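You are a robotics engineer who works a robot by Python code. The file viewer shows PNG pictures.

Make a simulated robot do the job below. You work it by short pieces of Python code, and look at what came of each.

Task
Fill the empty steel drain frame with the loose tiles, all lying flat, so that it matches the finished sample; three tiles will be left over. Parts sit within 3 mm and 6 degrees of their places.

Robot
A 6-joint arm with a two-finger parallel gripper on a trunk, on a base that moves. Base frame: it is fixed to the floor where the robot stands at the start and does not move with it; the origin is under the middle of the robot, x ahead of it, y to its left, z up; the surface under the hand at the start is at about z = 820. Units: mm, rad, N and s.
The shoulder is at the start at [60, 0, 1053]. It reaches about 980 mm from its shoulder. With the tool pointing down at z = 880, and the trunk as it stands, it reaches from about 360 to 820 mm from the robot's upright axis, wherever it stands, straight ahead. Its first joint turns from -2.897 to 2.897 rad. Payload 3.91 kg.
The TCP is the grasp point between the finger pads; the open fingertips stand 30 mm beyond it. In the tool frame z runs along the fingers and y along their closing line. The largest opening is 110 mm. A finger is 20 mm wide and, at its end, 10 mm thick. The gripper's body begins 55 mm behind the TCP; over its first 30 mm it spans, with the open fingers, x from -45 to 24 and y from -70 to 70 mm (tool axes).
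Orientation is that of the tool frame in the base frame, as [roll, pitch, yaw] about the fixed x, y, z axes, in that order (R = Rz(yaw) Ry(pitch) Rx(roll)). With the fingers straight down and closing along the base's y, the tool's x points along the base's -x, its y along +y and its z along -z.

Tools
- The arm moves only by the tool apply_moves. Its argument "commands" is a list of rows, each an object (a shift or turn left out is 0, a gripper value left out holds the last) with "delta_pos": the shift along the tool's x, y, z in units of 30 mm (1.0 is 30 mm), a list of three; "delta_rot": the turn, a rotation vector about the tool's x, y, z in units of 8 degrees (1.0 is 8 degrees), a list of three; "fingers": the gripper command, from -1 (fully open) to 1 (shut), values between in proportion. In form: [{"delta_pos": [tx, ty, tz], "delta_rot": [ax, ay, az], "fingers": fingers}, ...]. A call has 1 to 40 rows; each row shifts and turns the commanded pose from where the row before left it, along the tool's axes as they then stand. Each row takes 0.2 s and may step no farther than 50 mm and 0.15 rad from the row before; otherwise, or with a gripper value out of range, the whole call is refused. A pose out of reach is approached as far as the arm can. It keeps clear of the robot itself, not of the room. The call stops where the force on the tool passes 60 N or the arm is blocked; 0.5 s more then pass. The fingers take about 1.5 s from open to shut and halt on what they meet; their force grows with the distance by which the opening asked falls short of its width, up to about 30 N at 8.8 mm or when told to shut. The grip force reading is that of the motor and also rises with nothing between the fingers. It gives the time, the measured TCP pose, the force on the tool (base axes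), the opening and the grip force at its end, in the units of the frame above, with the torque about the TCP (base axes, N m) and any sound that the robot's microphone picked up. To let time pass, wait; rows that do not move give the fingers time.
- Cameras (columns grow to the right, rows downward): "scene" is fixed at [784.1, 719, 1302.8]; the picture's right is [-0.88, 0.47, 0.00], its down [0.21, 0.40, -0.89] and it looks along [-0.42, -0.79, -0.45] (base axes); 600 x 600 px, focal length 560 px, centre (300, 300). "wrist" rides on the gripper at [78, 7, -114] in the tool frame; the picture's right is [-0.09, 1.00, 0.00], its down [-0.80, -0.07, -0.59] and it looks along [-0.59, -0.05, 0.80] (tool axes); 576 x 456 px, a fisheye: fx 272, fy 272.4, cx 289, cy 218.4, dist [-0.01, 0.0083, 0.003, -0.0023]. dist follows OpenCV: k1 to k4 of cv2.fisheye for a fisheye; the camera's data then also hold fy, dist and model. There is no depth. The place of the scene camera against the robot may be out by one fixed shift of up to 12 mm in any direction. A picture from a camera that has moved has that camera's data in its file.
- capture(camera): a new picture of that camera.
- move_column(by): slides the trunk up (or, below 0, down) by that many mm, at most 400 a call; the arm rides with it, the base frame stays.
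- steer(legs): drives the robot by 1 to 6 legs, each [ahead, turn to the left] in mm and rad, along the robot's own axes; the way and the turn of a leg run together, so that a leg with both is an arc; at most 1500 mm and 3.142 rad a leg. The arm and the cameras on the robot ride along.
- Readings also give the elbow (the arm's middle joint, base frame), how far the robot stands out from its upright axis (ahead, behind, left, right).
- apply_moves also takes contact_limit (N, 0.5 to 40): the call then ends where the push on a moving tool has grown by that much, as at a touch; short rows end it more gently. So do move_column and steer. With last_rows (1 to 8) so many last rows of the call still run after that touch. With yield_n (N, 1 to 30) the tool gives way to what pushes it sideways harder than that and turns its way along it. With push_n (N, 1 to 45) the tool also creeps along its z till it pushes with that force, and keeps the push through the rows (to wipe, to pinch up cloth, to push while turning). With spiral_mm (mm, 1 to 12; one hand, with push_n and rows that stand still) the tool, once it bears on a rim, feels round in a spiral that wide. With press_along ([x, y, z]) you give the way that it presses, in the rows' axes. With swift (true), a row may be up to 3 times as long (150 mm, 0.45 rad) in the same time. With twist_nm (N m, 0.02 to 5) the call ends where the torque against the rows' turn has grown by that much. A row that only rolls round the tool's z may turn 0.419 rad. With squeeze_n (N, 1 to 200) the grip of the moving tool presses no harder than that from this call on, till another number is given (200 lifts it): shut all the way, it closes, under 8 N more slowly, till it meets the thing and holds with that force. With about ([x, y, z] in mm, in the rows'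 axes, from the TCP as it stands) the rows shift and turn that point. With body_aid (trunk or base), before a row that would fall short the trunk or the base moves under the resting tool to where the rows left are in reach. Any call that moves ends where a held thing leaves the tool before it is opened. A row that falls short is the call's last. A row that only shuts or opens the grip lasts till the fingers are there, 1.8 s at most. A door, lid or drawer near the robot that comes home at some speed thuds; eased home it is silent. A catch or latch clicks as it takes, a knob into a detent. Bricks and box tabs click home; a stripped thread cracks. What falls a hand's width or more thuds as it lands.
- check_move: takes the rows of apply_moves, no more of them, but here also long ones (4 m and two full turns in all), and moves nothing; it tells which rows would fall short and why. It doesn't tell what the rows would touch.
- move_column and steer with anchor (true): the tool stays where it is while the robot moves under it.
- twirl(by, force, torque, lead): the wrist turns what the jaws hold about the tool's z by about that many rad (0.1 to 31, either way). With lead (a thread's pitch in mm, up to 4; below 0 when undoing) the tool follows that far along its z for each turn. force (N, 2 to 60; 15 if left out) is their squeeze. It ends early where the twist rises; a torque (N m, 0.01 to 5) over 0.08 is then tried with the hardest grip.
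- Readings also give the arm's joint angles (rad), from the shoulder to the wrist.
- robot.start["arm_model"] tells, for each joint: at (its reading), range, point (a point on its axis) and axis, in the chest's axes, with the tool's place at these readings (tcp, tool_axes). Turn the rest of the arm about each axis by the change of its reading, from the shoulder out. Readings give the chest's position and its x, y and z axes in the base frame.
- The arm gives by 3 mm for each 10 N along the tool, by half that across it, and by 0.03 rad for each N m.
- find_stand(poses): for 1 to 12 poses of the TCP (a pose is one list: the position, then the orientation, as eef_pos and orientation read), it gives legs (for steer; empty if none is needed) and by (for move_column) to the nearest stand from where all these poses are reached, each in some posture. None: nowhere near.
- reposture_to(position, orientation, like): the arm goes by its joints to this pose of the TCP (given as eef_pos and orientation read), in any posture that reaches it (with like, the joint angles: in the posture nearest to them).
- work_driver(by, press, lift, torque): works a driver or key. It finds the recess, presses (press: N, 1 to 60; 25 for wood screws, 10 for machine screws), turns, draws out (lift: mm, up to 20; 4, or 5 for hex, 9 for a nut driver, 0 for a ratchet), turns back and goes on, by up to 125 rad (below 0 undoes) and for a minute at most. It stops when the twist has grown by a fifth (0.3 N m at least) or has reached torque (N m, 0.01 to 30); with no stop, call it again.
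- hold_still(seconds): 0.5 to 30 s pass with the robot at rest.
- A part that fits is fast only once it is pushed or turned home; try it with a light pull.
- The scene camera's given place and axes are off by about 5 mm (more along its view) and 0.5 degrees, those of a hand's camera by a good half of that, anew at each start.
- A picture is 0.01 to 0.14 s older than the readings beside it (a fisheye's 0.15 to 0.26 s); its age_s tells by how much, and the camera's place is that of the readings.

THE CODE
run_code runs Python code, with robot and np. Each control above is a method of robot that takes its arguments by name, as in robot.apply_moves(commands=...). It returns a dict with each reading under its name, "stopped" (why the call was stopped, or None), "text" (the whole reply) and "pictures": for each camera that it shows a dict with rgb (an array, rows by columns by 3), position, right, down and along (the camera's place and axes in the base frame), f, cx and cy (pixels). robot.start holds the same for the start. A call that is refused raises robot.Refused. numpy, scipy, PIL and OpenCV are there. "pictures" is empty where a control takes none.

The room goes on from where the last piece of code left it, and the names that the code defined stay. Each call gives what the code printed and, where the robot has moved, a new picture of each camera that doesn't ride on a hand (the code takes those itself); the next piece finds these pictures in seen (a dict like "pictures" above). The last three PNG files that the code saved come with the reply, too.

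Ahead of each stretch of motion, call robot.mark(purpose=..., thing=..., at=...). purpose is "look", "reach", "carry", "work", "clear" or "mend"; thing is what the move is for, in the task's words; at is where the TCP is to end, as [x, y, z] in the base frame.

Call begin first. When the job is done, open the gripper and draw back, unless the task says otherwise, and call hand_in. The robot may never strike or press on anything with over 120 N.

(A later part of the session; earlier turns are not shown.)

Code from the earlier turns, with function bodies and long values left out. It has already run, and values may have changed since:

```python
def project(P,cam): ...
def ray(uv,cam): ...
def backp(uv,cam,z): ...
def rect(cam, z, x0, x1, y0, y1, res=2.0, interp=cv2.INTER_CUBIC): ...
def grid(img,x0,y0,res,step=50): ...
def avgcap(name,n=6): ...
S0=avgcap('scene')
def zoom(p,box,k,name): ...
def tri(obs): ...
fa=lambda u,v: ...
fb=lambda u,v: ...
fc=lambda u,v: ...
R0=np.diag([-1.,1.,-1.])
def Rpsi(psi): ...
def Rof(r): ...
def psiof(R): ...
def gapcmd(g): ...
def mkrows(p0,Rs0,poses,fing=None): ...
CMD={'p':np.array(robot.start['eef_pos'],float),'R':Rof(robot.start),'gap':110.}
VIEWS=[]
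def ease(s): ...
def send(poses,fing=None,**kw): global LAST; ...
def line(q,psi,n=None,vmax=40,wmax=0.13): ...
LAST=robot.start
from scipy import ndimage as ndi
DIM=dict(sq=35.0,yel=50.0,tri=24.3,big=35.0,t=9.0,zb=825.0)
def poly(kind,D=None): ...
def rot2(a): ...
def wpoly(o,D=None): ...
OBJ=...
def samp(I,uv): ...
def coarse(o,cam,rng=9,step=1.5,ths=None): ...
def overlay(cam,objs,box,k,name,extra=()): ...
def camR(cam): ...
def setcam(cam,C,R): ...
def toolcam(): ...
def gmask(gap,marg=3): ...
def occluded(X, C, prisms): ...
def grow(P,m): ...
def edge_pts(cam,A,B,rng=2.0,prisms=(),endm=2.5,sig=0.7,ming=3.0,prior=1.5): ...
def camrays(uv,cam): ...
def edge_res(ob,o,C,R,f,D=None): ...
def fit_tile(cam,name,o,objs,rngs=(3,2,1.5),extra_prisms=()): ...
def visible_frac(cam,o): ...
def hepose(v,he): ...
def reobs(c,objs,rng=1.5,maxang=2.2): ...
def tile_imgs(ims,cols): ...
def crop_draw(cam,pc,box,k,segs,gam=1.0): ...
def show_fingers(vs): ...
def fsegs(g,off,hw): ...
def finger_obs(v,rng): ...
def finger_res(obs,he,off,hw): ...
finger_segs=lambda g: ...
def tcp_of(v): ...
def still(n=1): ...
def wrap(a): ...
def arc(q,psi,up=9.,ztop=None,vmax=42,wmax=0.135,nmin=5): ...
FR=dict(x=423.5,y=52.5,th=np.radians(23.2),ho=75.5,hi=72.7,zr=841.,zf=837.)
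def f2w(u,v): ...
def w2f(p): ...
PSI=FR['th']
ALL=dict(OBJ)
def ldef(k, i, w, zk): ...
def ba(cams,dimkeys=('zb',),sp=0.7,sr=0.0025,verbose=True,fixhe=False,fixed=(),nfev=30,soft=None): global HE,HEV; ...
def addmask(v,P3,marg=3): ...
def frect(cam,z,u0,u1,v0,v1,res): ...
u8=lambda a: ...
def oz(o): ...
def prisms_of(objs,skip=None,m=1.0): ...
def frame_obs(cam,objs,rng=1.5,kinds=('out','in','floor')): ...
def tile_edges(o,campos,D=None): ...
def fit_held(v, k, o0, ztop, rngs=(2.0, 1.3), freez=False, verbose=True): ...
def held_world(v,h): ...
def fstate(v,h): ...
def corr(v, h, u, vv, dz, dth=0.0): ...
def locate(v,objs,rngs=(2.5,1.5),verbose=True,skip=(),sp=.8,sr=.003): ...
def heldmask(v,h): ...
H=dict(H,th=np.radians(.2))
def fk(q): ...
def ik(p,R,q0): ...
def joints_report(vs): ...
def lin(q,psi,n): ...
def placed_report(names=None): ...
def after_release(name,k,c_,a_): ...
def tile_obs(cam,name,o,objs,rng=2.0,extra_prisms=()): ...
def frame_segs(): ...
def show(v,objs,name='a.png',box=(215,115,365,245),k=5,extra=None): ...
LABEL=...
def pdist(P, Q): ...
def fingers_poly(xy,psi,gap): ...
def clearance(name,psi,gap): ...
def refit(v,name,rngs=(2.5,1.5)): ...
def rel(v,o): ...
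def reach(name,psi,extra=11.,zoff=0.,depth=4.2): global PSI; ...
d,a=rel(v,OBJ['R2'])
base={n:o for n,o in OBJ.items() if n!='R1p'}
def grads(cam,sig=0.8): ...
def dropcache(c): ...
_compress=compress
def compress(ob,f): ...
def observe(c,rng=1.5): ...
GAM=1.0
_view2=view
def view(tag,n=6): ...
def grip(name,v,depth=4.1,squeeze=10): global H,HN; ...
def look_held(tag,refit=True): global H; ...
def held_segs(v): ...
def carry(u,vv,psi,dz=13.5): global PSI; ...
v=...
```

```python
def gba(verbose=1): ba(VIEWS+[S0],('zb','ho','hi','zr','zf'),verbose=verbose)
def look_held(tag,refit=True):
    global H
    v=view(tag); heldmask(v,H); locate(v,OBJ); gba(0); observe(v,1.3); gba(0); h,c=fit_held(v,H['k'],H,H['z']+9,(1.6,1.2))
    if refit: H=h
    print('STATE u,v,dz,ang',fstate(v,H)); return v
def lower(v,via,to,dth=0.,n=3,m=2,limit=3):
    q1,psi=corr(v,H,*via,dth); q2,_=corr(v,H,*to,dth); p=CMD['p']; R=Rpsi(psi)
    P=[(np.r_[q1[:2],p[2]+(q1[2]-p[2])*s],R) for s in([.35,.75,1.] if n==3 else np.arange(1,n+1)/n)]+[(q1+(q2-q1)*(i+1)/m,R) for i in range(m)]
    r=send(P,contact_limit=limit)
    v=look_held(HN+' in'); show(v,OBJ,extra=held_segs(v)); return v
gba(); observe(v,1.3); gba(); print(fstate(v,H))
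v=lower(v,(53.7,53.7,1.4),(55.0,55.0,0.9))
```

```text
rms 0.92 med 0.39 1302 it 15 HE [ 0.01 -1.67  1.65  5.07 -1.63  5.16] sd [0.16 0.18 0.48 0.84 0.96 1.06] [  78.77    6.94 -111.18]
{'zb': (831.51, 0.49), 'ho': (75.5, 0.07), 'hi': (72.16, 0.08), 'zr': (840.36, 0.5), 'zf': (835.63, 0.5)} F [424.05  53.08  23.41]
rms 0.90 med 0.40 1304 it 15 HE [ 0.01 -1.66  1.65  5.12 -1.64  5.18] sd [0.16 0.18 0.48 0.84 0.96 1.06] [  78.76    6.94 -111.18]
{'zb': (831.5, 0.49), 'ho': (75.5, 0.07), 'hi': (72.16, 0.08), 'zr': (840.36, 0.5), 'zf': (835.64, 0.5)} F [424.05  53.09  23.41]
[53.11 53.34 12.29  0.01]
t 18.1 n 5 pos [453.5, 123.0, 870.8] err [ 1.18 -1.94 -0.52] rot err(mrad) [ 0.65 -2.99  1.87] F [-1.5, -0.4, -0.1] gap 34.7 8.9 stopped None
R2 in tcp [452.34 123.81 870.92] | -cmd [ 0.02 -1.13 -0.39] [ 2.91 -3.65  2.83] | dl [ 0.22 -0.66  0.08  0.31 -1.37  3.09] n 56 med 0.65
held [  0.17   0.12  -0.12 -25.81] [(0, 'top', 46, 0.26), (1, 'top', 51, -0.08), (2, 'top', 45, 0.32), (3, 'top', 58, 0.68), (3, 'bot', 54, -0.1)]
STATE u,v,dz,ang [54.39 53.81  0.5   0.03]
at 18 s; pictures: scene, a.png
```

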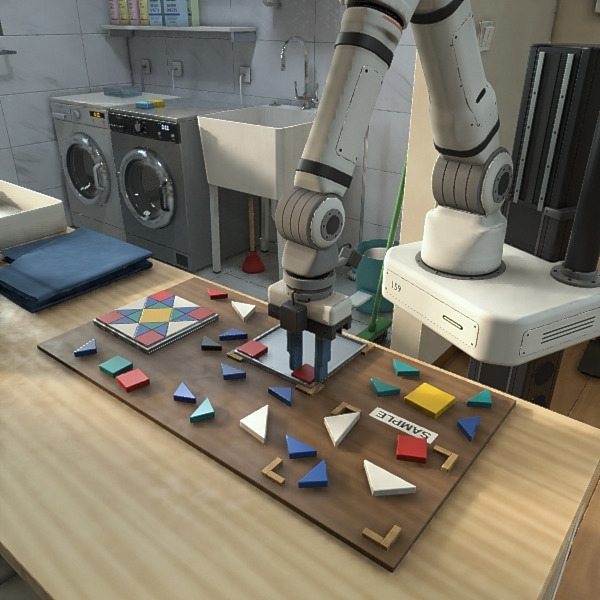

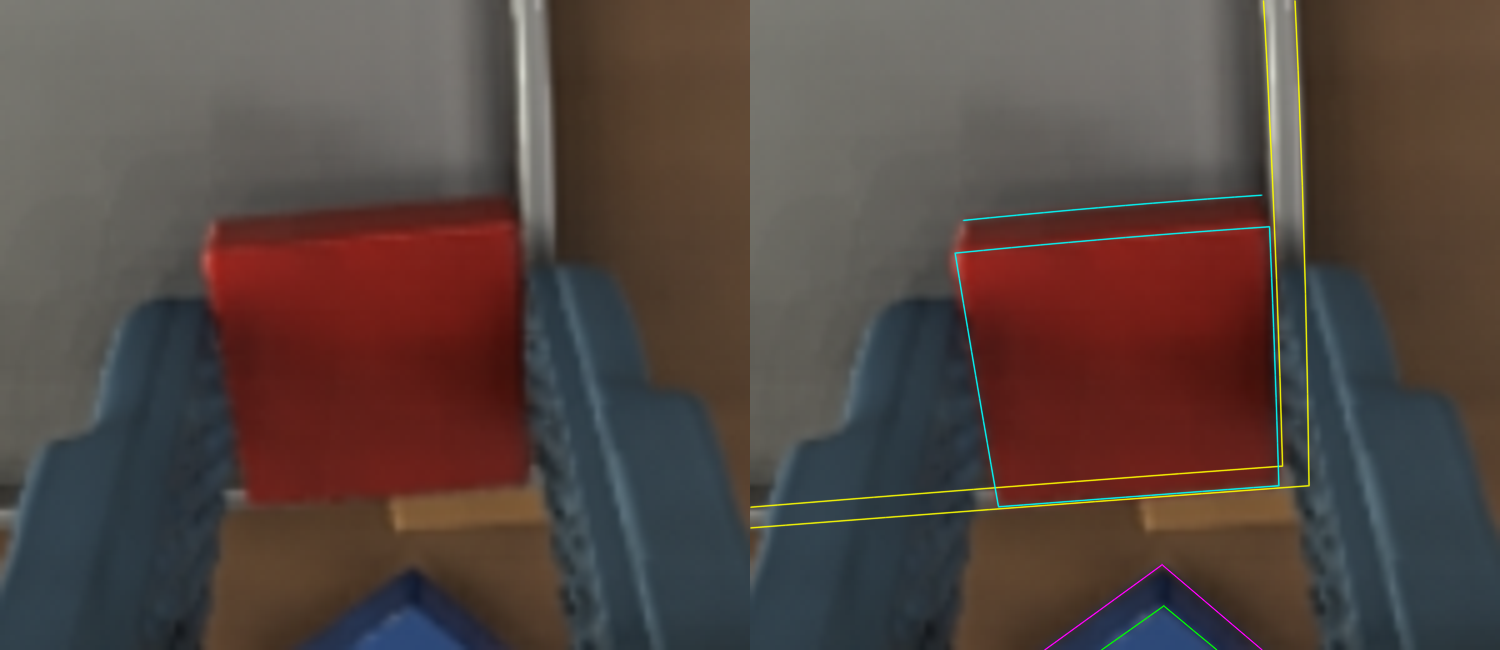

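```python
def release(v,to=None,dth=None,opening=6.):
    P=[]; Fg=[]; c_,a_=held_world(v,H)
    if to is not None:
        q,psi=corr(v,H,*to,dth or 0.); R=Rpsi(psi) if dth is not None else CMD['R'].copy(); c_=c_+(q-CMD['p'])*.8
        send([(q,R)],contact_limit=4)
        v=look_held(HN+' in2'); c_,a_=held_world(v,H)
    robot.mark(purpose='clear',thing=LABEL[HN[0]],at=CMD['p'].round().tolist())
    send(still(1),gapcmd(DIM[H['k']]+opening))
    w=after_release(HN,H['k'],c_,a_); w['objs']=dict(OBJ); gba(); placed_report(); show(w,OBJ); return w
v=release(v,(54.7,54.9,0.6))
```

```text
t 19.2 n 1 pos [453.5, 125.8, 871.9] err [ 1.32 -0.27  0.49] rot err(mrad) [-1.34  1.6   0.87] F [-0.6, -0.2, 0.5] gap 34.7 9.2 stopped stopped in row 1: the force on the tool changed by as much as was asked; the commanded pose now lies on the row's line, as far along as the tool got
R2 in2 tcp [452.74 125.15 871.51] | -cmd [ 0.57 -0.91  0.1 ] [ 0.43 -0.39  0.97] | dl [ 0.24 -1.1   0.47 -0.9   0.53  2.55] n 55 med 0.76
held [  0.15   0.01   0.31 -25.81] [(0, 'top', 46, 0.1), (1, 'top', 51, -0.09), (2, 'top', 46, 0.24), (3, 'top', 58, 0.67), (3, 'bot', 54, -0.15)]
STATE u,v,dz,ang [55.07 54.72  1.14  0.37]
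t 19.9 n 1 pos [453.1, 125.8, 871.1] err [ 0.92 -0.27 -0.31] rot err(mrad) [ 2.26 -1.2   2.87] F [-0.1, -0.5, 0.2] gap 40.7 0.1 stopped None
R2p [54.89 54.45] 0.62 sd [0.1  0.11 0.39]
[(0, 'top', 46, -0.07), (1, 'top', 51, -0.42), (2, 'top', 47, -0.19), (3, 'top', 57, 0.45), (3, 'bot', 54, -0.18)]
rms 0.97 med 0.45 1634 it 16 HE [ 0.02 -1.69  1.66  4.98 -1.7   5.11] sd [0.14 0.18 0.48 0.75 0.86 0.97] [  78.77    6.95 -111.16]
{'zb': (831.55, 0.48), 'ho': (75.52, 0.06), 'hi': (72.18, 0.07), 'zr': (840.36, 0.49), 'zf': (835.61, 0.49)} F [424.14  53.17  23.4 ]
R1p [ 54.95 -54.53] 0.04 sd [0.3  0.23 0.18]
R2p [54.87 54.43] 0.61 sd [0.34 0.26 0.39]
at 20 s; pictures: scene, a.png
```

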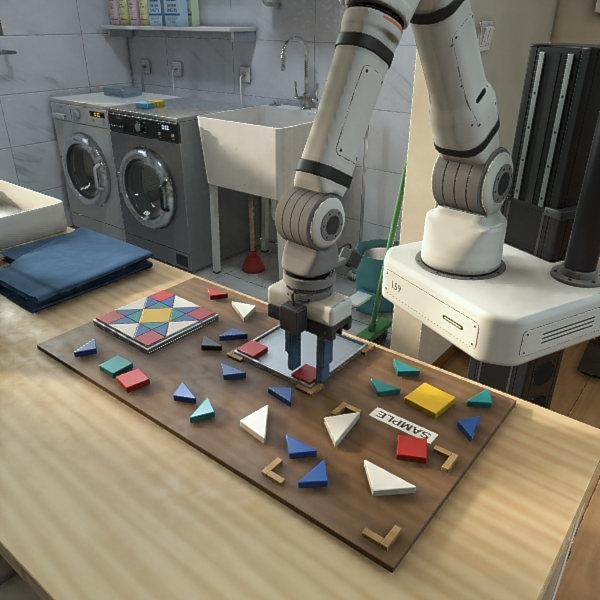

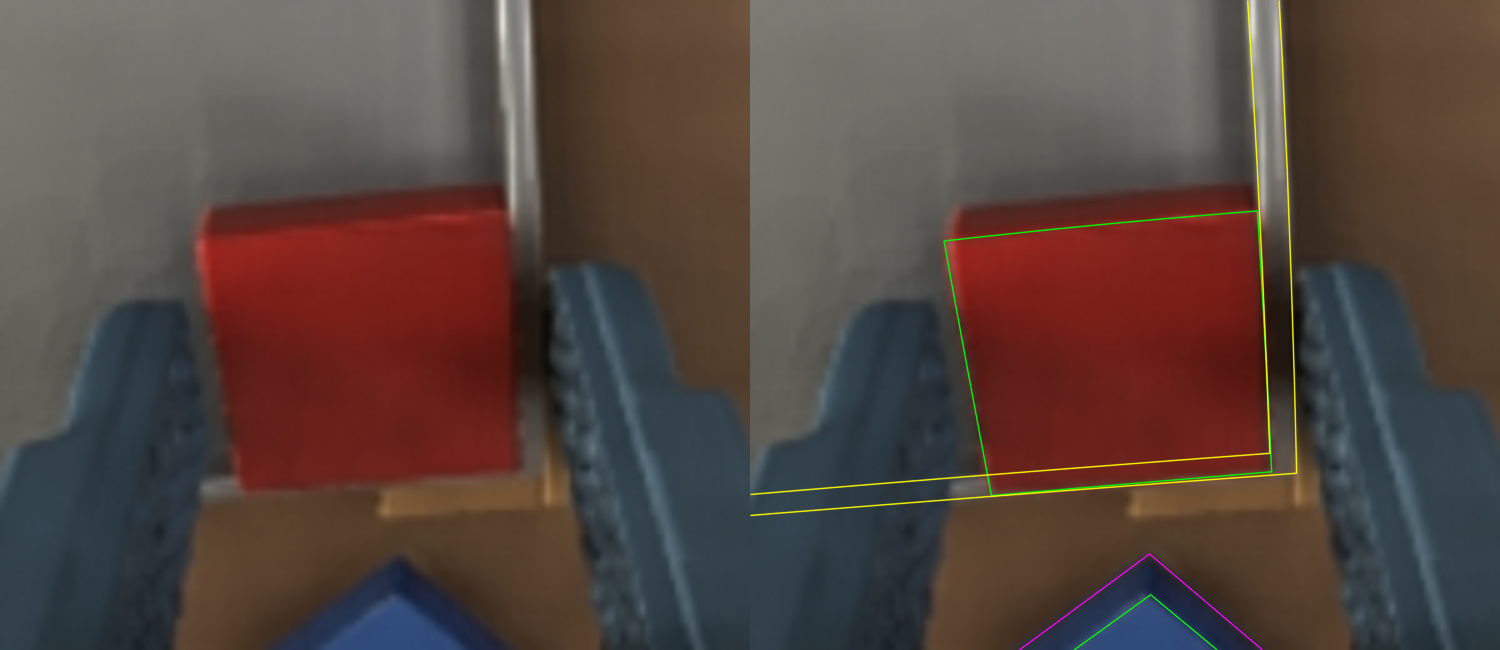

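```python
def bias_at(xy):
    # expected (true TCP - my commanded pose), from the pictures so far
    D=[(w['cmd'],tcp_of(w)[0]-w['cmd']-w.get('shift',0)) for w in VIEWS if 'cmd' in w and w['cmd'][2]<900]
    X=np.array([[1,(c[0]-450)/100,(c[1]-50)/100] for c,e in D]); E=np.array([e for c,e in D]); n=len(D)
    w=np.array([np.exp(-(n-1-i)/25)/(1+(np.linalg.norm(c[:2]-xy)/150)**2) for i,(c,e) in enumerate(D)])
    B=np.linalg.solve(X.T@(X*w[:,None])+np.diag([.01,1,1]),X.T@(E*w[:,None])); return np.array([1,(xy[0]-450)/100,(xy[1]-50)/100])@B
def reach(name,psi,extra=11.,zoff=0.,depth=4.1):
    global PSI
    o=OBJ[name]; g=DIM[o['k']]+extra; b=bias_at(np.array([o['x'],o['y']])); print('clearance',clearance(name,psi,g),'bias',b); q=np.array([o['x'],o['y'],DIM['zb']+9-depth+30+zoff])-b
    robot.mark(purpose='reach',thing=LABEL[name[0]],at=[round(o['x']),round(o['y']),round(DIM['zb']+9-depth+30)])
    if zoff: P=arc(q,psi)
    else: P=arc(q+[0,0,14],psi)+[(q+[0,0,d],Rpsi(psi)) for d in(5,0)]
    send(P,[None]+[gapcmd(g)]*(len(P)-1)); PSI=psi
    v=view(name+' at'); locate(v,OBJ); gba(0); observe(v,1.3); gba(0); d,a=rel(v,o); print('tile in hand frame',d[:2],'depth %.2f'%(d[2]+30),'ang %.2f'%np.degrees(a)); show(v,OBJ); return v
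def carry(u,vv,psi,dz=13.5):
    global PSI
    xy=f2w(u,vv)-rot2(psi)@[H['x'],H['y']]; q=np.r_[xy,DIM['zf']+dz-H['z']]-bias_at(xy)
    robot.mark(purpose='carry',thing=LABEL[HN[0]],at=[round(xy[0]),round(xy[1]),round(q[2]-dz+2)])
    send(arc(q+[0,0,4],psi)+[(q,Rpsi(psi))]); PSI=psi
    v=look_held(HN+' over'); show(v,OBJ,extra=held_segs(v)); return v
v=reach('R3',OBJ['R3']['th']+np.pi/2)
```

```text
clearance [(18.4, 'Xt'), (44.8, 'sample')] bias [-1.22  0.67 -1.8 ]
t 24.2 n 19 pos [681.8, 10.6, 866.9] err [ 0.76 -1.82 -1.35] rot err(mrad) [-1.9   4.3   0.16] F [-0.1, 0.8, -0.5] gap 45.6 0.1 stopped None
R3 at tcp [681.78  10.66 868.68] | -cmd [ 0.74 -1.76  0.43] [-2.19  3.09 -0.42] | dl [-0.98 -1.09  0.42 -1.85 -2.54  0.08] n 29 med 0.70
tile in hand frame [2.79 1.36] depth 1.94 ang -90.33
at 24 s; pictures: scene, a.png
```

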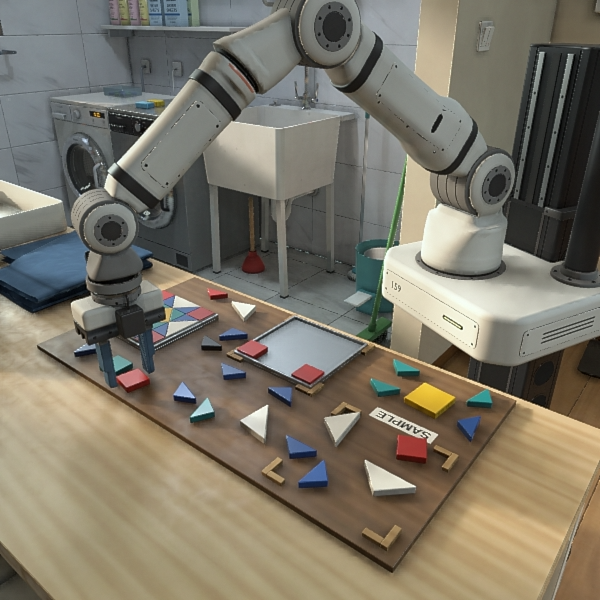

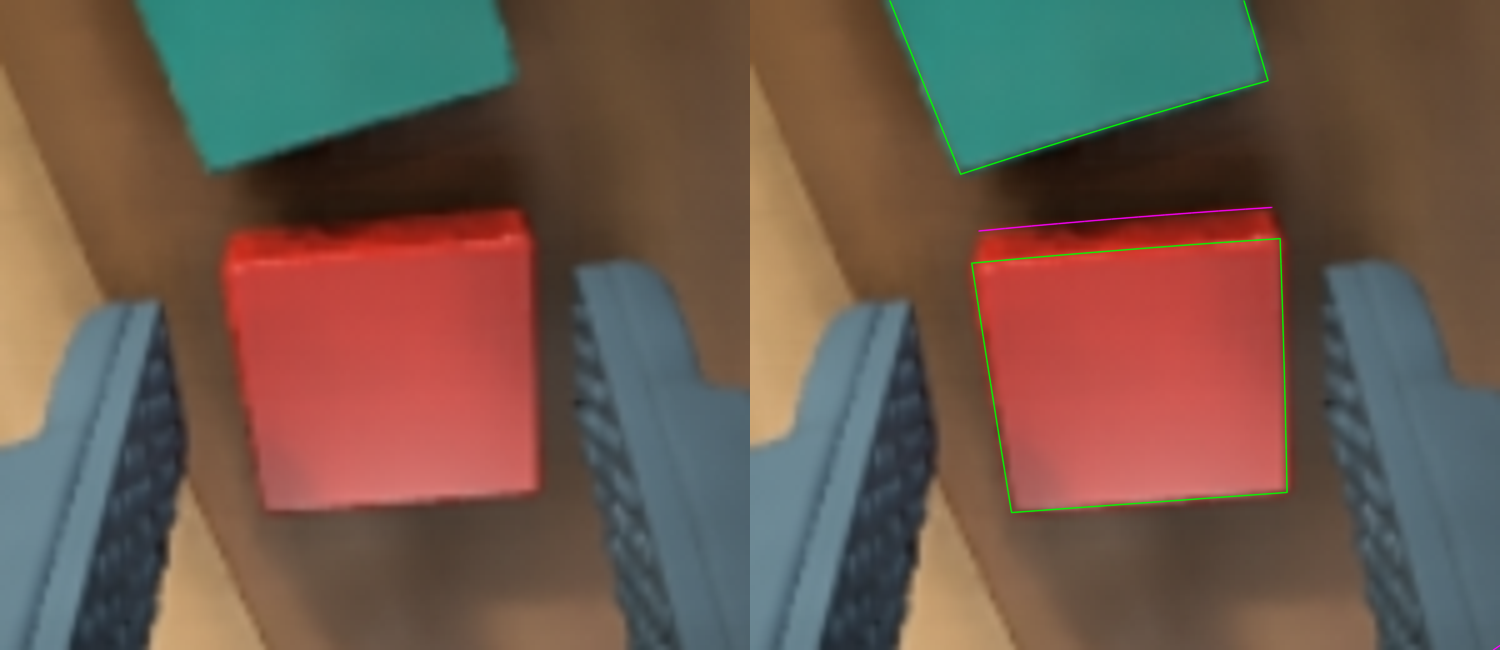

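```python
np.set_printoptions(precision=1,linewidth=250); joints_report(VIEWS); np.set_printoptions(precision=2,linewidth=160)
def bias_at(xy):
    E=np.array([tcp_of(w)[0]-w['cmd'] for w in VIEWS if 'cmd' in w and w['cmd'][2]<900]); w=np.exp(-np.arange(len(E))[::-1]/15); return (E*w[:,None]).sum(0)/w.sum()
print(bias_at(0))
w=grip('R3',v)
if 32<LAST['finger_gap']<36: v=carry(-53,53,FR['th']+np.pi/2,dz=11)
```

```text
way1         dcmd  read-cmd [ 3.7 -2.5  3.3  3.1 -2.6 -5.1] vis-cmd [ 1.2 -0.4  1.5  4.9 -2.3 -1.7] fk-cmd [-1.2 -0.9  0.3]
red1 hover   dcmd [  25.  190.  -67.    0. -122. -188.] read-cmd [-0.7 -3.4  4.8  3.1 -4.1  0.6] vis-cmd [-0.5  0.4 -0.   7.1 -1.8 -2. ] fk-cmd [-0.4  1.1  0.5]
R1 down      dcmd [  1.  26.  22.   0. -49. -35.] read-cmd [ 0.5 -0.7  1.4  3.1 -2.5 -6.7] vis-cmd [-0.1  1.4 -2.2  5.3  1.7  0.7] fk-cmd [ 0.   0.1 -0. ]
R1 grip      dcmd [-0.  0.  0.  0. -0. -0.] read-cmd [ 0.5  1.3 -0.6  3.1 -1.5 -4.7] vis-cmd [-0.5  2.3 -3.   4.7  1.1 -4.9] fk-cmd [ 0.4 -0.  -0.6]
R1 over      dcmd [-545. -184.  293.    0. -109.  633.] read-cmd [-1.7  3.2  1.6 -3.  -9.6 -0.4] vis-cmd [ 1.   5.5 -3.9 -6.6 -5.2 -0.2] fk-cmd [ 0.6  0.5 -1.8]
R1 in        dcmd [ -4.  28.   3.   0. -32.   5.] read-cmd [ 2.2  1.9  4.4 -2.  -7.   3.5] vis-cmd [ 2.4  2.5 -2.5 -1.9 -3.6  1.6] fk-cmd [-1.1 -1.2 -1.7]
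R1 in2       dcmd [ 1.  5. -4.  0. -1. -6.] read-cmd [ 0.6 -1.9  2.3 -2.  -5.1  0.7] vis-cmd [ 0.7 -0.2  0.9 -1.7 -4.7  8.4] fk-cmd [ 0.2 -0.4  0.4]
R1 in3       dcmd [ 2.  3. -4. -0.  1. -2.] read-cmd [-0.7 -1.   1.6 -2.  -4.4  1. ] vis-cmd [-1.   1.  -0.6 -1.8 -2.1  1.5] fk-cmd [0.2 0.1 0.1]
R1 set       dcmd [ 0. -0.  0.  0.  0. -0.] read-cmd [-0.7  1.   1.6 -2.  -2.4  1. ] vis-cmd [ 0.1  2.9 -3.1 -1.7 -0.9  0.1] fk-cmd [-0.5  0.1 -0.8]
R2 at        dcmd [  34.  209. -415.   -0.  206. -293.] read-cmd [-2.3 -2.2  9.6 -5.  -7.1 10.6] vis-cmd [-2.3  0.8  4.9 -4.2 -6.5 10. ] fk-cmd [-2.6  0.5 -1.3]
R2 grip      dcmd [ 2. -2. -3. -0.  5. -2.] read-cmd [-2.4 -2.   9.8 -5.  -5.5 11.7] vis-cmd [-2.7  1.2  4.5 -4.5 -5.8 10.6] fk-cmd [-3.   0.6 -1.5]
R2 over      dcmd [-281. -273.  498.    0. -225.  540.] read-cmd [-1.3 -1.1  4.   1.9 -6.6 -1.8] vis-cmd [-0.6 -1.5  2.8  0.9 -6.6 -2.4] fk-cmd [-0.7  0.5 -0.4]
R2 in        dcmd [ -4.  29.  -3.   0. -26.   5.] read-cmd [ 2.1 -1.1  4.8  1.9 -7.4 -4.3] vis-cmd [ 3.3 -0.8  3.6  4.1 -7.3 -9.5] fk-cmd [-0.5 -0.9 -0.5]
R2 in2       dcmd [-3.  0. -1.  0.  1.  3.] read-cmd [ 0.9 -1.2  2.4 -0.1 -0.9 -0.1] vis-cmd [ 2.6 -0.2 -0.4  1.  -0.5 -4.4] fk-cmd [-0.7 -0.6  0. ]
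R2 set       dcmd [-0. -0.  0. -0.  0.  0.] read-cmd [ 0.9  0.8  0.4 -0.1 -0.9 -0.1] vis-cmd [ 0.9  2.  -3.6  1.   0.4 -2.6] fk-cmd [-0.1 -0.4 -0.4]
R3 at        dcmd [  290.   363.  -743.    -0.   380. -1655.] read-cmd [ 2.6  2.3 -5.2 -2.   6.1 -2.3] vis-cmd [ 1.9  2.7 -6.3 -2.3  7.2 -0.7] fk-cmd [ 0.5 -1.9  0.1]
[ 0.56 -0.21 -0.47]
t 25.7 n 2 pos [680.5, 12.1, 864.3] err [ 1.35 -2.78 -1.78] rot err(mrad) [2.62 2.16 0.17] F [-0.3, 0.2, 1.0] gap 35.0 8.1 stopped None
R3 grip tcp [679.26  14.44 866.15] | -cmd [ 0.11 -0.44  0.06] [3.22 3.41 0.39] | dl [-0.8   1.09  1.06 -0.33 -0.13  1.44] n 22 med 0.54
held [ -0.13  -0.18  -0.32 -25.75] [(0, 'top', 46, -0.56), (1, 'top', 51, -0.23), (2, 'top', 47, -0.05), (3, 'top', 58, 0.67), (3, 'bot', 55, -0.32)]
depth 4.25 (by size 3.07)
t 28.8 n 14 pos [355.3, 81.8, 882.2] err [1.47 0.67 0.66] rot err(mrad) [ 2.99  0.65 -0.99] F [-0.6, -0.3, 0.1] gap 35.0 7.5 stopped None
R3 over tcp [354.72  81.8  882.91] | -cmd [0.89 0.67 1.37] [1.72 0.47 0.58] | dl [ 0.05  0.03  1.67 -1.26 -0.91  1.33] n 49 med 0.65
held [ -0.1    0.18   0.1  -25.75] [(0, 'top', 43, -0.1), (1, 'top', 51, -0.53), (2, 'top', 43, -0.19), (3, 'top', 58, -1.25), (3, 'bot', 55, -0.09)]
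STATE u,v,dz,ang [-52.62  53.72  12.98   0.12]
at 29 s; pictures: scene, b.png, a.png
```

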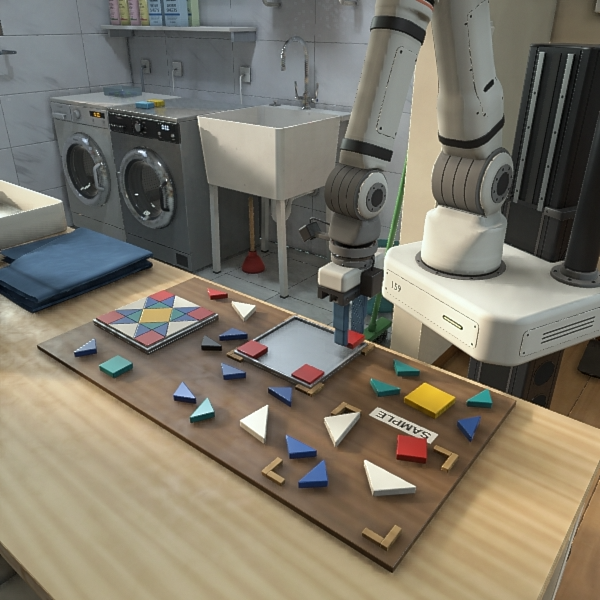

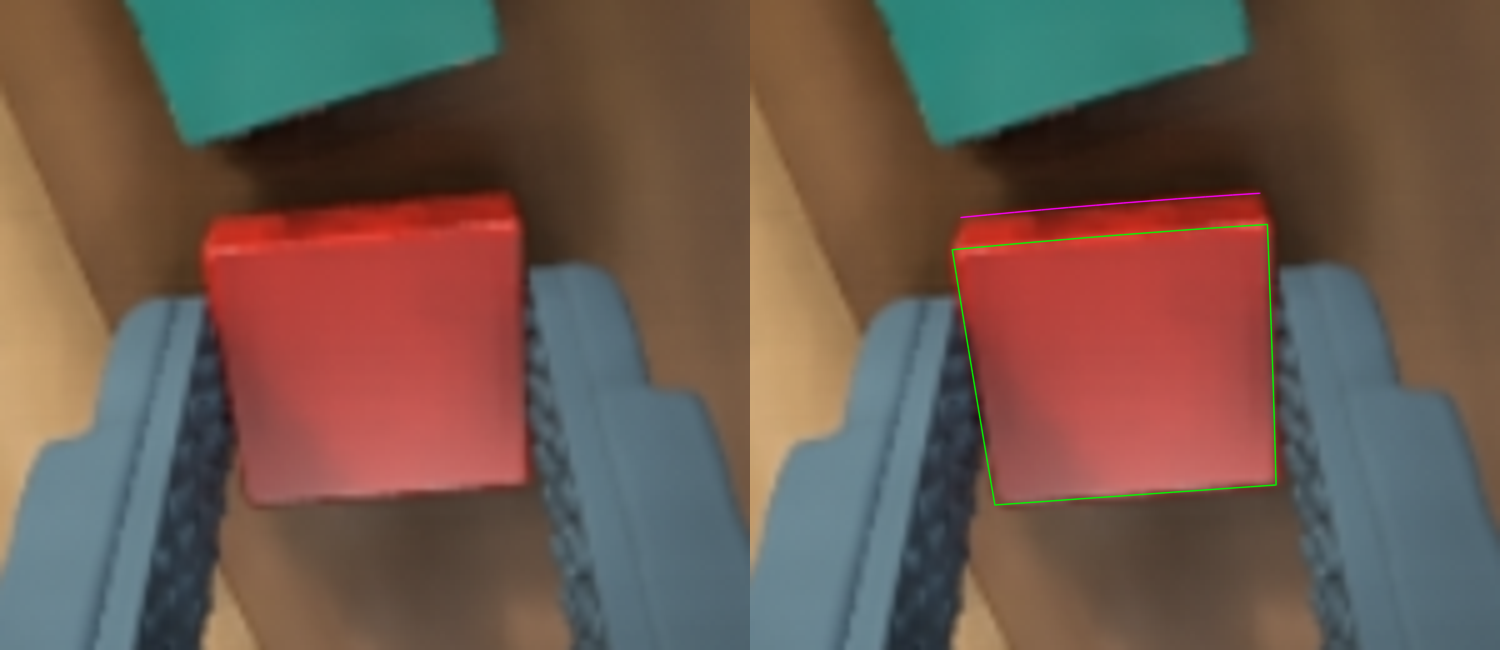

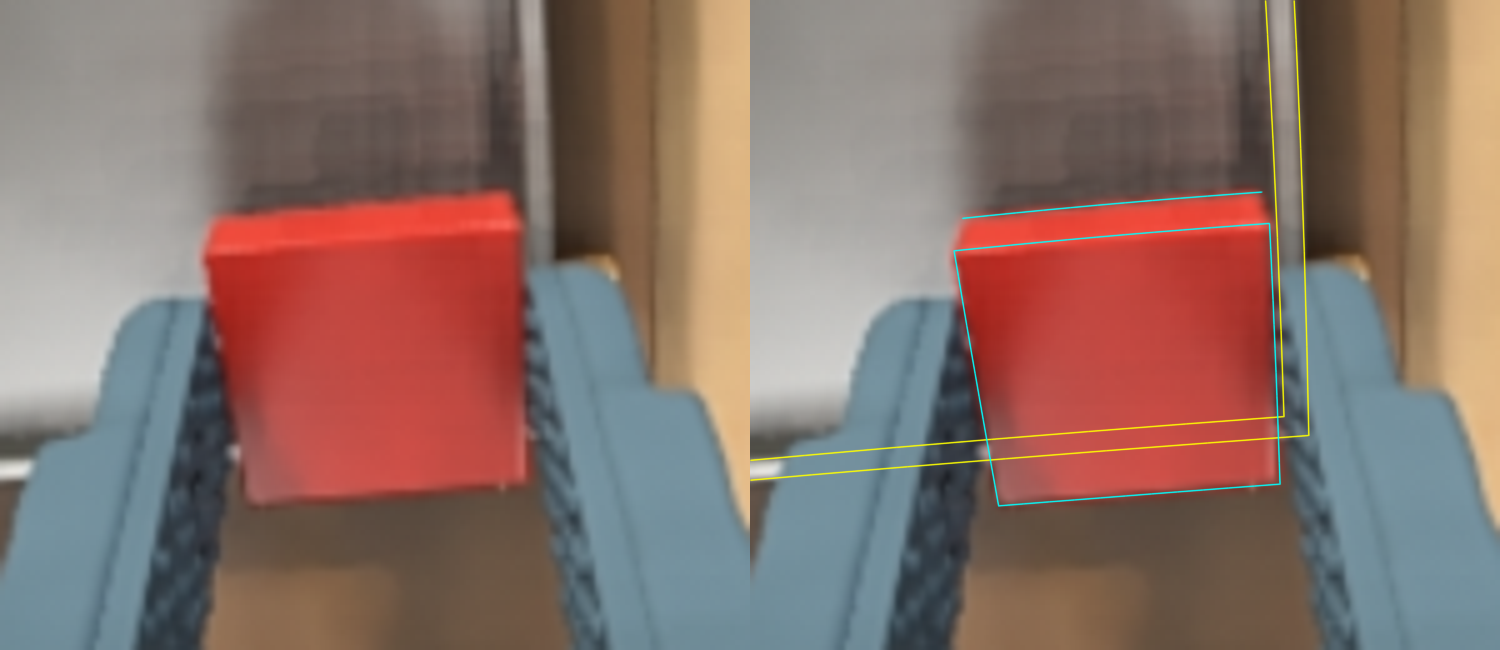

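```python
for c in VIEWS[-3:]: observe(c,1.3); dropcache(c)
np.set_printoptions(precision=1,linewidth=250); gba(2); np.set_printoptions(precision=2,linewidth=160)
print(fstate(v,H)); placed_report()
overlay(v,OBJ,(0,0,576,330),3,'b.png',frame_segs())
print([(b['name'],b['i'],b['w'],round(float(b['res'].mean()),2)) for b in v['obs']])
```

```text
rms 1.00 med 0.47 1836 it 15 HE [ 0.1 -1.7  2.1  5.2 -1.9  4.9] sd [0.1 0.2 0.4 0.7 0.8 0.9] [  78.5    7.  -110.8]
{'zb': (831.09, 0.43), 'ho': (75.5, 0.05), 'hi': (72.22, 0.07), 'zr': (839.9, 0.43), 'zf': (835.02, 0.43)} F [424.5  53.3  23.4]
way1 dl [ 0.5  0.8  0.4  0.1  0.4 -4.2] 44 tcp-cmd [-0.1  0.1 -0.3] [ 2.6 -2.4 -3.1] eef-cmd [ 0.5  0.1 -0.9]
red1 hover dl [ 0.5  0.2 -0.2  2.6  0.   0.2] 29 tcp-cmd [ 0.8  0.8 -0.3] [ 3.2 -3.3 -3.2] eef-cmd [ 1.6 -0.2  0.6]
R1 down dl [-0.2  0.1  0.1  0.5  2.2 -5.9] 25 tcp-cmd [ 0.7  0.4 -0.3] [ 3.3 -0.7 -5. ] eef-cmd [ 0.7 -0.8 -0.6]
R1 grip dl [-0.1 -0.3 -0.4 -0.2  0.8  0.2] 20 tcp-cmd [ 1.   0.3 -0.6] [ 2.7 -0.9  1.5] eef-cmd [ 0.9 -0.9 -0.5]
R1 over dl [ 0.1 -1.1  0.6 -1.4  0.9  1.2] 52 tcp-cmd [ 2.2 -1.  -1.7] [-3.1 -3.8  4.7] eef-cmd [ 1.2 -0.3 -1.6]
R1 in dl [ 0.4 -0.1  0.4 -0.3  0.3 -0.1] 45 tcp-cmd [ 1.7 -1.2 -0.7] [-0.7 -3.7 -2.6] eef-cmd [ 1.4 -1.4 -1.9]
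R1 in2 dl [ 0.2  0.6  0.2 -2.  -1.1 -7.3] 44 tcp-cmd [ 0.6 -0.5 -0.2] [-0.6 -4.2 -7.8] eef-cmd [ 0.9 -0.1 -1.7]
R1 in3 dl [ 0.   0.5  0.1 -1.  -0.5  2.2] 44 tcp-cmd [ 0.6  0.2 -0.4] [-0.8 -1.9  0.9] eef-cmd [ 0.1 -0.3 -0.8]
R1 set dl [ 0.2  0.1  0.2 -1.2 -0.4  0.4] 43 tcp-cmd [ 1.3 -0.2 -0.8] [-0.8 -1.3  1. ] eef-cmd [ 1.2  1.  -1.2]
R2 at dl [ 0.2  0.1 -0.9 -0.2 -0.3  0.7] 47 tcp-cmd [-1.1  0.5 -2. ] [-2.1 -1.1 -4.7] eef-cmd [-1.   0.  -1.6]
R2 grip dl [-0.1 -0.6 -1.9 -0.3 -0.5  1.5] 43 tcp-cmd [-1.1  0.7 -2. ] [-2.3 -0.5 -4.6] eef-cmd [-1.5  0.7 -1.3]
R2 over dl [-0.4 -0.7  0.1 -0.9 -0.8  0.4] 58 tcp-cmd [ 0.2  0.3 -0.1] [ 2.  -5.2  2.1] eef-cmd [1.  1.7 0.3]
R2 in dl [ 0.3 -0.6 -0.   0.5 -1.7  2.8] 56 tcp-cmd [ 0.2 -1.1 -0.5] [ 3.  -4.   2.5] eef-cmd [ 1.2 -1.9 -0.5]
R2 in2 dl [ 0.3 -1.1  0.3 -0.6 -0.1  2.3] 53 tcp-cmd [ 0.7 -0.9  0. ] [ 0.8 -1.   0.8] eef-cmd [ 1.3 -0.3  0.5]
R2 set dl [-0.5  0.9 -0.9  0.9 -0.   1. ] 56 tcp-cmd [ 1.5  0.1 -0.2] [ 0.7 -1.3  0.7] eef-cmd [ 0.9 -0.3 -0.3]
R3 at dl [-0.9 -1.1 -0.1 -1.1 -2.   0.8] 29 tcp-cmd [ 0.7 -1.6 -0.1] [-1.5  3.7  0.3] eef-cmd [ 0.8 -1.8 -1.3]
R3 grip dl [-0.8  0.9  0.8 -0.1 -0.1  1.4] 23 tcp-cmd [ 0.2 -0.6 -0.2] [3.5 3.5 0.3] eef-cmd [ 1.4 -2.8 -1.8]
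R3 over dl [ 0.3 -0.   1.5 -1.  -0.7  0.8] 49 tcp-cmd [1.2 0.7 1.2] [2.  0.6 0. ] eef-cmd [1.5 0.7 0.7]
[-52.62  53.71  13.     0.12]
R1p [ 54.98 -54.59] 0.10 sd [0.23 0.21 0.16]
R2p [54.82 54.54] 0.60 sd [0.26 0.23 0.32]
[('W3', 0, 'top', 0.05), ('W3', 1, 'top', -1.17), ('W3', 1, 'bot', -0.24), ('W3', 2, 'top', 0.04), ('B2', 0, 'top', 0.46), ('B2', 0, 'bot', 0.36), ('B2', 1, 'top', 0.12), ('B2', 2, 'top', 0.05), ('B3', 0, 'top', 0.04), ('B3', 2, 'top', 0.57), ('B3', 2, 'bot', 0.19), ('B5', 0, 'top', 0.22), ('B5', 0, 'bot', 0.46), ('B5', 1, 'top', 0.52), ('B5', 2, 'top', 0.12), ('B6', 0, 'top', 0.04), ('B6', 0, 'bot', 0.02), ('B6', 1, 'top', 0.04), ('T4', 0, 'top', 0.24), ('T4', 1, 'top', 0.03), ('T4', 2, 'top', 0.19), ('T4', 2, 'bot', 1.04), ('R1p', 0, 'top', 0.36), ('R1p', 1, 'top', 0.03), ('R1p', 3, 'top', -0.0), ('R1p', 3, 'bot', 0.04), ('R2p', 0, 'top', -0.29), ('R2p', 0, 'bot', -0.1), ('R2p', 1, 'top', 0.03), ('R2p', 2, 'top', -0.12), ('R2p', 3, 'top', -0.01), ('R2p', 3, 'bot', 0.26), ('F', 0, 'out', 0.37), ('F', 1, 'out', 0.26), ('F', 1, 'out', -0.03), ('F', 1, 'out', -0.28), ('F', 1, 'in', 0.35), ('F', 1, 'in', 0.23), ('F', 1, 'in', 0.16), ('F', 2, 'out', 0.04), ('F', 2, 'out', 0.02), ('F', 2, 'in', 0.5), ('F', 2, 'in', 0.46), ('F', 3, 'out', -0.19), ('F', 3, 'out', -0.2), ('F', 3, 'out', -0.25), ('F', 3, 'in', 0.64), ('F', 3, 'in', 0.75), ('F', 3, 'in', 0.78)]
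at 29 s; pictures: b.png
```

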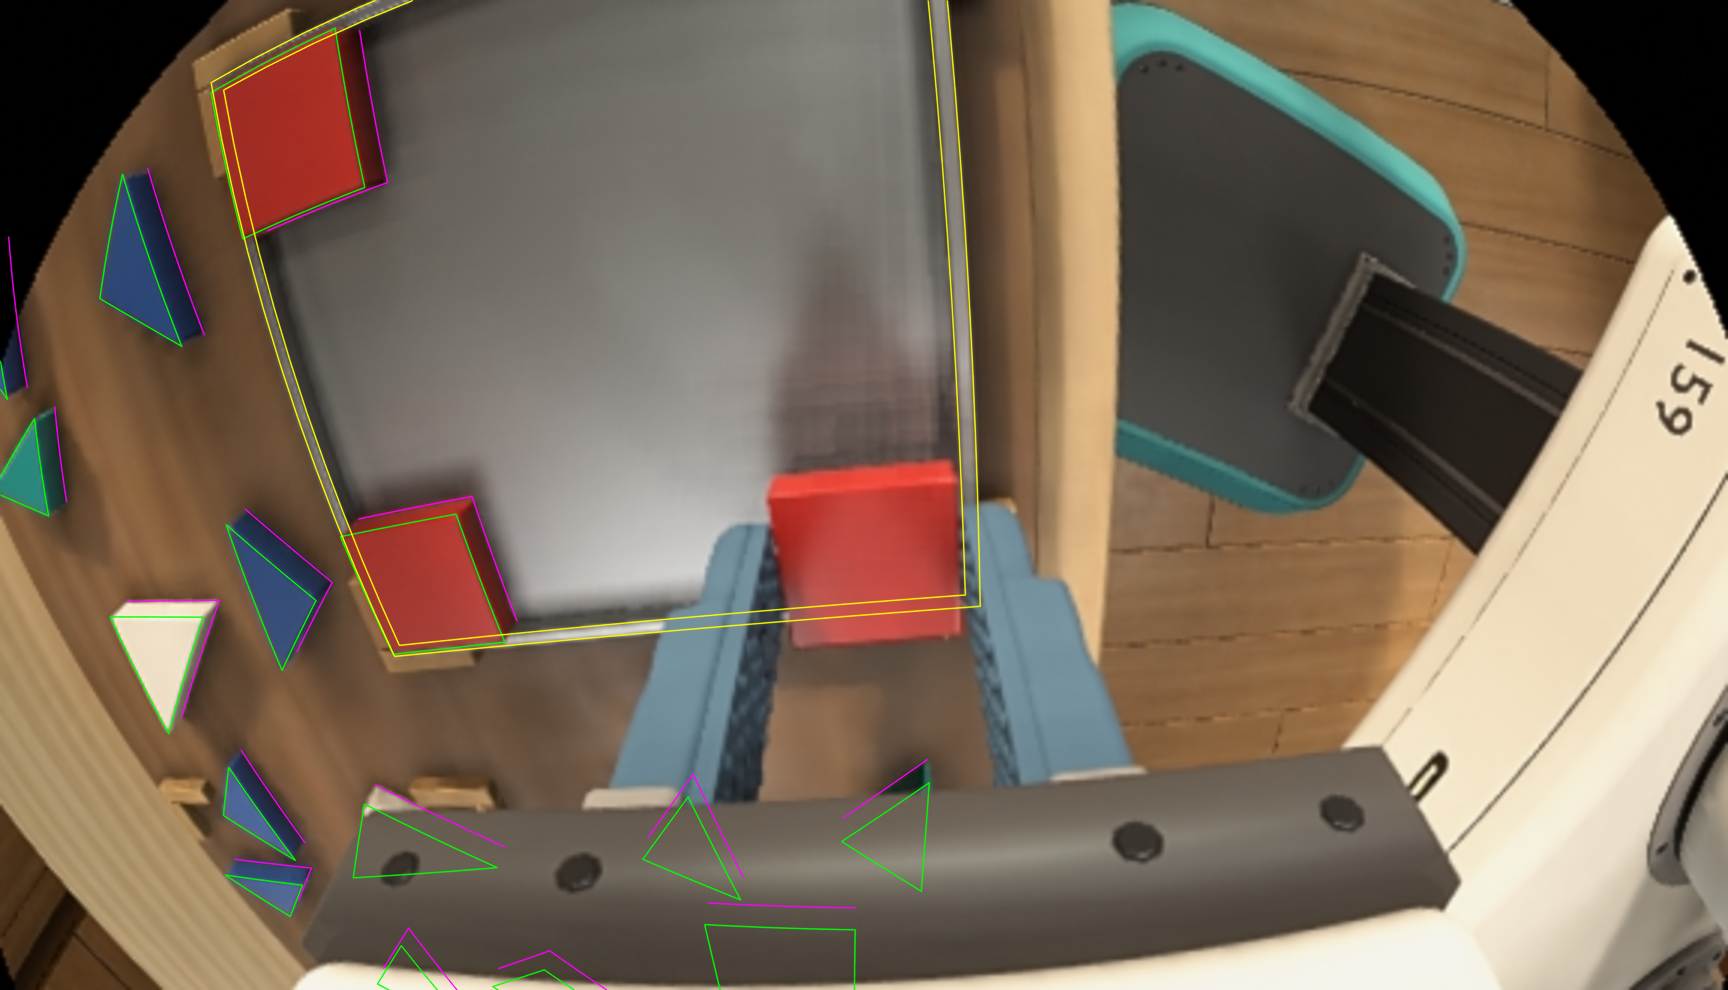

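```python
HV=w
def upd_h():
    H['z']=DIM['zb']-tcp_of(HV)[0][2]
def look_held(tag,refit=True):
    global H
    v=view(tag); heldmask(v,H); locate(v,OBJ); gba(0); observe(v,1.3); gba(0); upd_h(); h,c=fit_held(v,H['k'],H,H['z']+9,(1.6,1.2))
    if refit: H=h
    print('STATE u,v,dz,ang',fstate(v,H)); return v
_grip=grip
def grip(name,v,**kw):
    global HV
    HV=_grip(name,v,**kw); gba(0); observe(HV,1.3); gba(0); upd_h(); print('depth after BA %.2f'%(H['z']+39)); return HV
upd_h(); H,_=fit_held(v,H['k'],H,H['z']+9,(1.3,)); print(fstate(v,H))
v=lower(v,(-53.8,53.8,1.5),(-55.3,55.3,1.0),m=3,limit=5)
```

```text
held [ -0.08   0.17   0.08 -25.8 ] [(0, 'top', 44, -0.1), (1, 'top', 51, -0.51), (2, 'top', 44, -0.16), (3, 'top', 58, -1.25), (3, 'bot', 55, -0.09)]
[-52.61  53.74  12.95   0.1 ]
t 30.0 n 6 pos [353.9, 80.9, 875.6] err [ 3.16 -0.59  6.01] rot err(mrad) [2.99 0.64 0.73] F [-0.8, 0.2, 0.1] gap 35.0 8.2 stopped stopped in row 3: the force on the tool changed by as much as was asked; the commanded pose now lies on the row's line, as far along as the tool got
R3 in tcp [351.38  80.69 875.73] | -cmd [ 0.64 -0.8   6.13] [2.08 2.82 1.95] | dl [-0.95  0.77  0.5  -3.03  0.98  1.3 ] n 44 med 0.58
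held [  0.68   0.19  -1.63 -25.97] [(0, 'top', 42, 0.13), (1, 'top', 51, -0.2), (2, 'top', 44, 0.07), (3, 'top', 58, -1.24), (3, 'bot', 55, 0.02)]
STATE u,v,dz,ang [-56.44  54.88   5.8   -1.61]
at 30 s; pictures: scene, a.png
```

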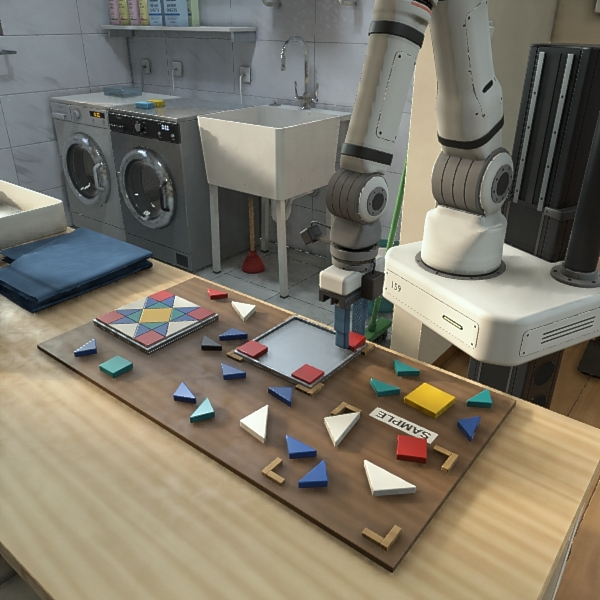

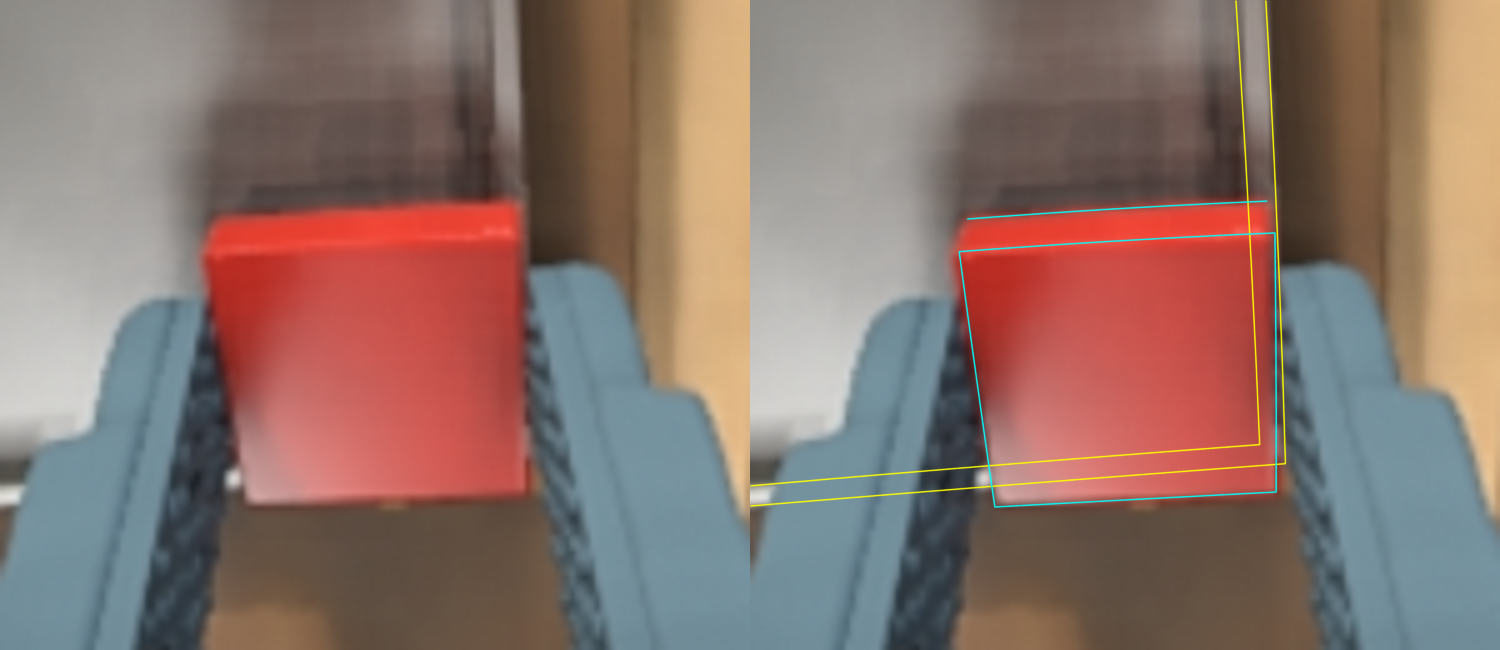

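```python
print(LAST['text'])
def resync(v):
    p,R=tcp_of(v); CMD['p']=p-np.array([.5,-.2,-.3]); v['cmd']=CMD['p'].copy()
resync(v)
H.update(x=0.1,y=0.,th=0.); print(fstate(v,H))
robot.mark(purpose='mend',thing='red square tile',at=np.r_[f2w(-54.5,54.5),871].round().tolist())
q1,psi=corr(v,H,-52.6,53.0,5.8); q2,_=corr(v,H,-52.6,53.0,1.4); R=CMD['R'].copy()
send([(q1,R),(q1+(q2-q1)*.3,R),(q1+(q2-q1)*.65,R),(q2,R)],contact_limit=3)
v=look_held('R3 in',refit=False); show(v,OBJ,extra=held_segs(v))
```

```text
t: 30.0
eef_pos: [353.9, 80.9, 875.6]
orientation: [-3.141, 0.003, -1.163]
wrist_force: [-0.8, 0.2, 0.1]
moment: [-0.01, -0.01, -0.03]
finger_gap: 35.0
finger_force: 8.2
joint angles: [-0.265, 0.309, 0.0, 2.531, 0.01, 0.302, -1.724]
elbow: [213.0, 41.9, 1423.7]
joints allow a turn about the tool's z of: [4.712, -1.222]
trunk travel left (down, up): [-478.0, 132.0]
robot x, y, heading: [1.1, -1.9, -0.0]
stands out: [414.0, 260.0, 263.0, 263.0]
chest position: [-0.7, 0.3, 1052.6]
chest axes: [[1.0, 0.0, -0.0002], [0.0, 1.0, 0.0], [0.0002, 0.0, 1.0]]
stopped in row 3: the force on the tool changed by as much as was asked; the commanded pose now lies on the row's line, as far along as the tool got
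[-56.26  54.3    5.8    0.02]
t 31.2 n 4 pos [358.5, 80.7, 871.3] err [ 3.52 -0.36 -0.26] rot err(mrad) [2.99 0.64 0.73] F [0.2, -0.1, 0.4] gap 35.0 7.9 stopped None
R3 in tcp [357.03  80.99 872.35] | -cmd [ 2.05 -0.07  0.79] [2.13 1.69 1.23] | dl [-0.68 -0.35  0.45 -0.39 -0.1   0.44] n 43 med 0.52
held [  0.76  -0.05  -0.8  -26.03] [(0, 'top', 44, -0.13), (1, 'top', 51, -0.03), (2, 'top', 44, -0.02), (3, 'top', 53, -1.11), (3, 'bot', 55, 0.11)]
STATE u,v,dz,ang [-51.08  52.47   2.41  -0.  ]
at 31 s; pictures: scene, a.png
```

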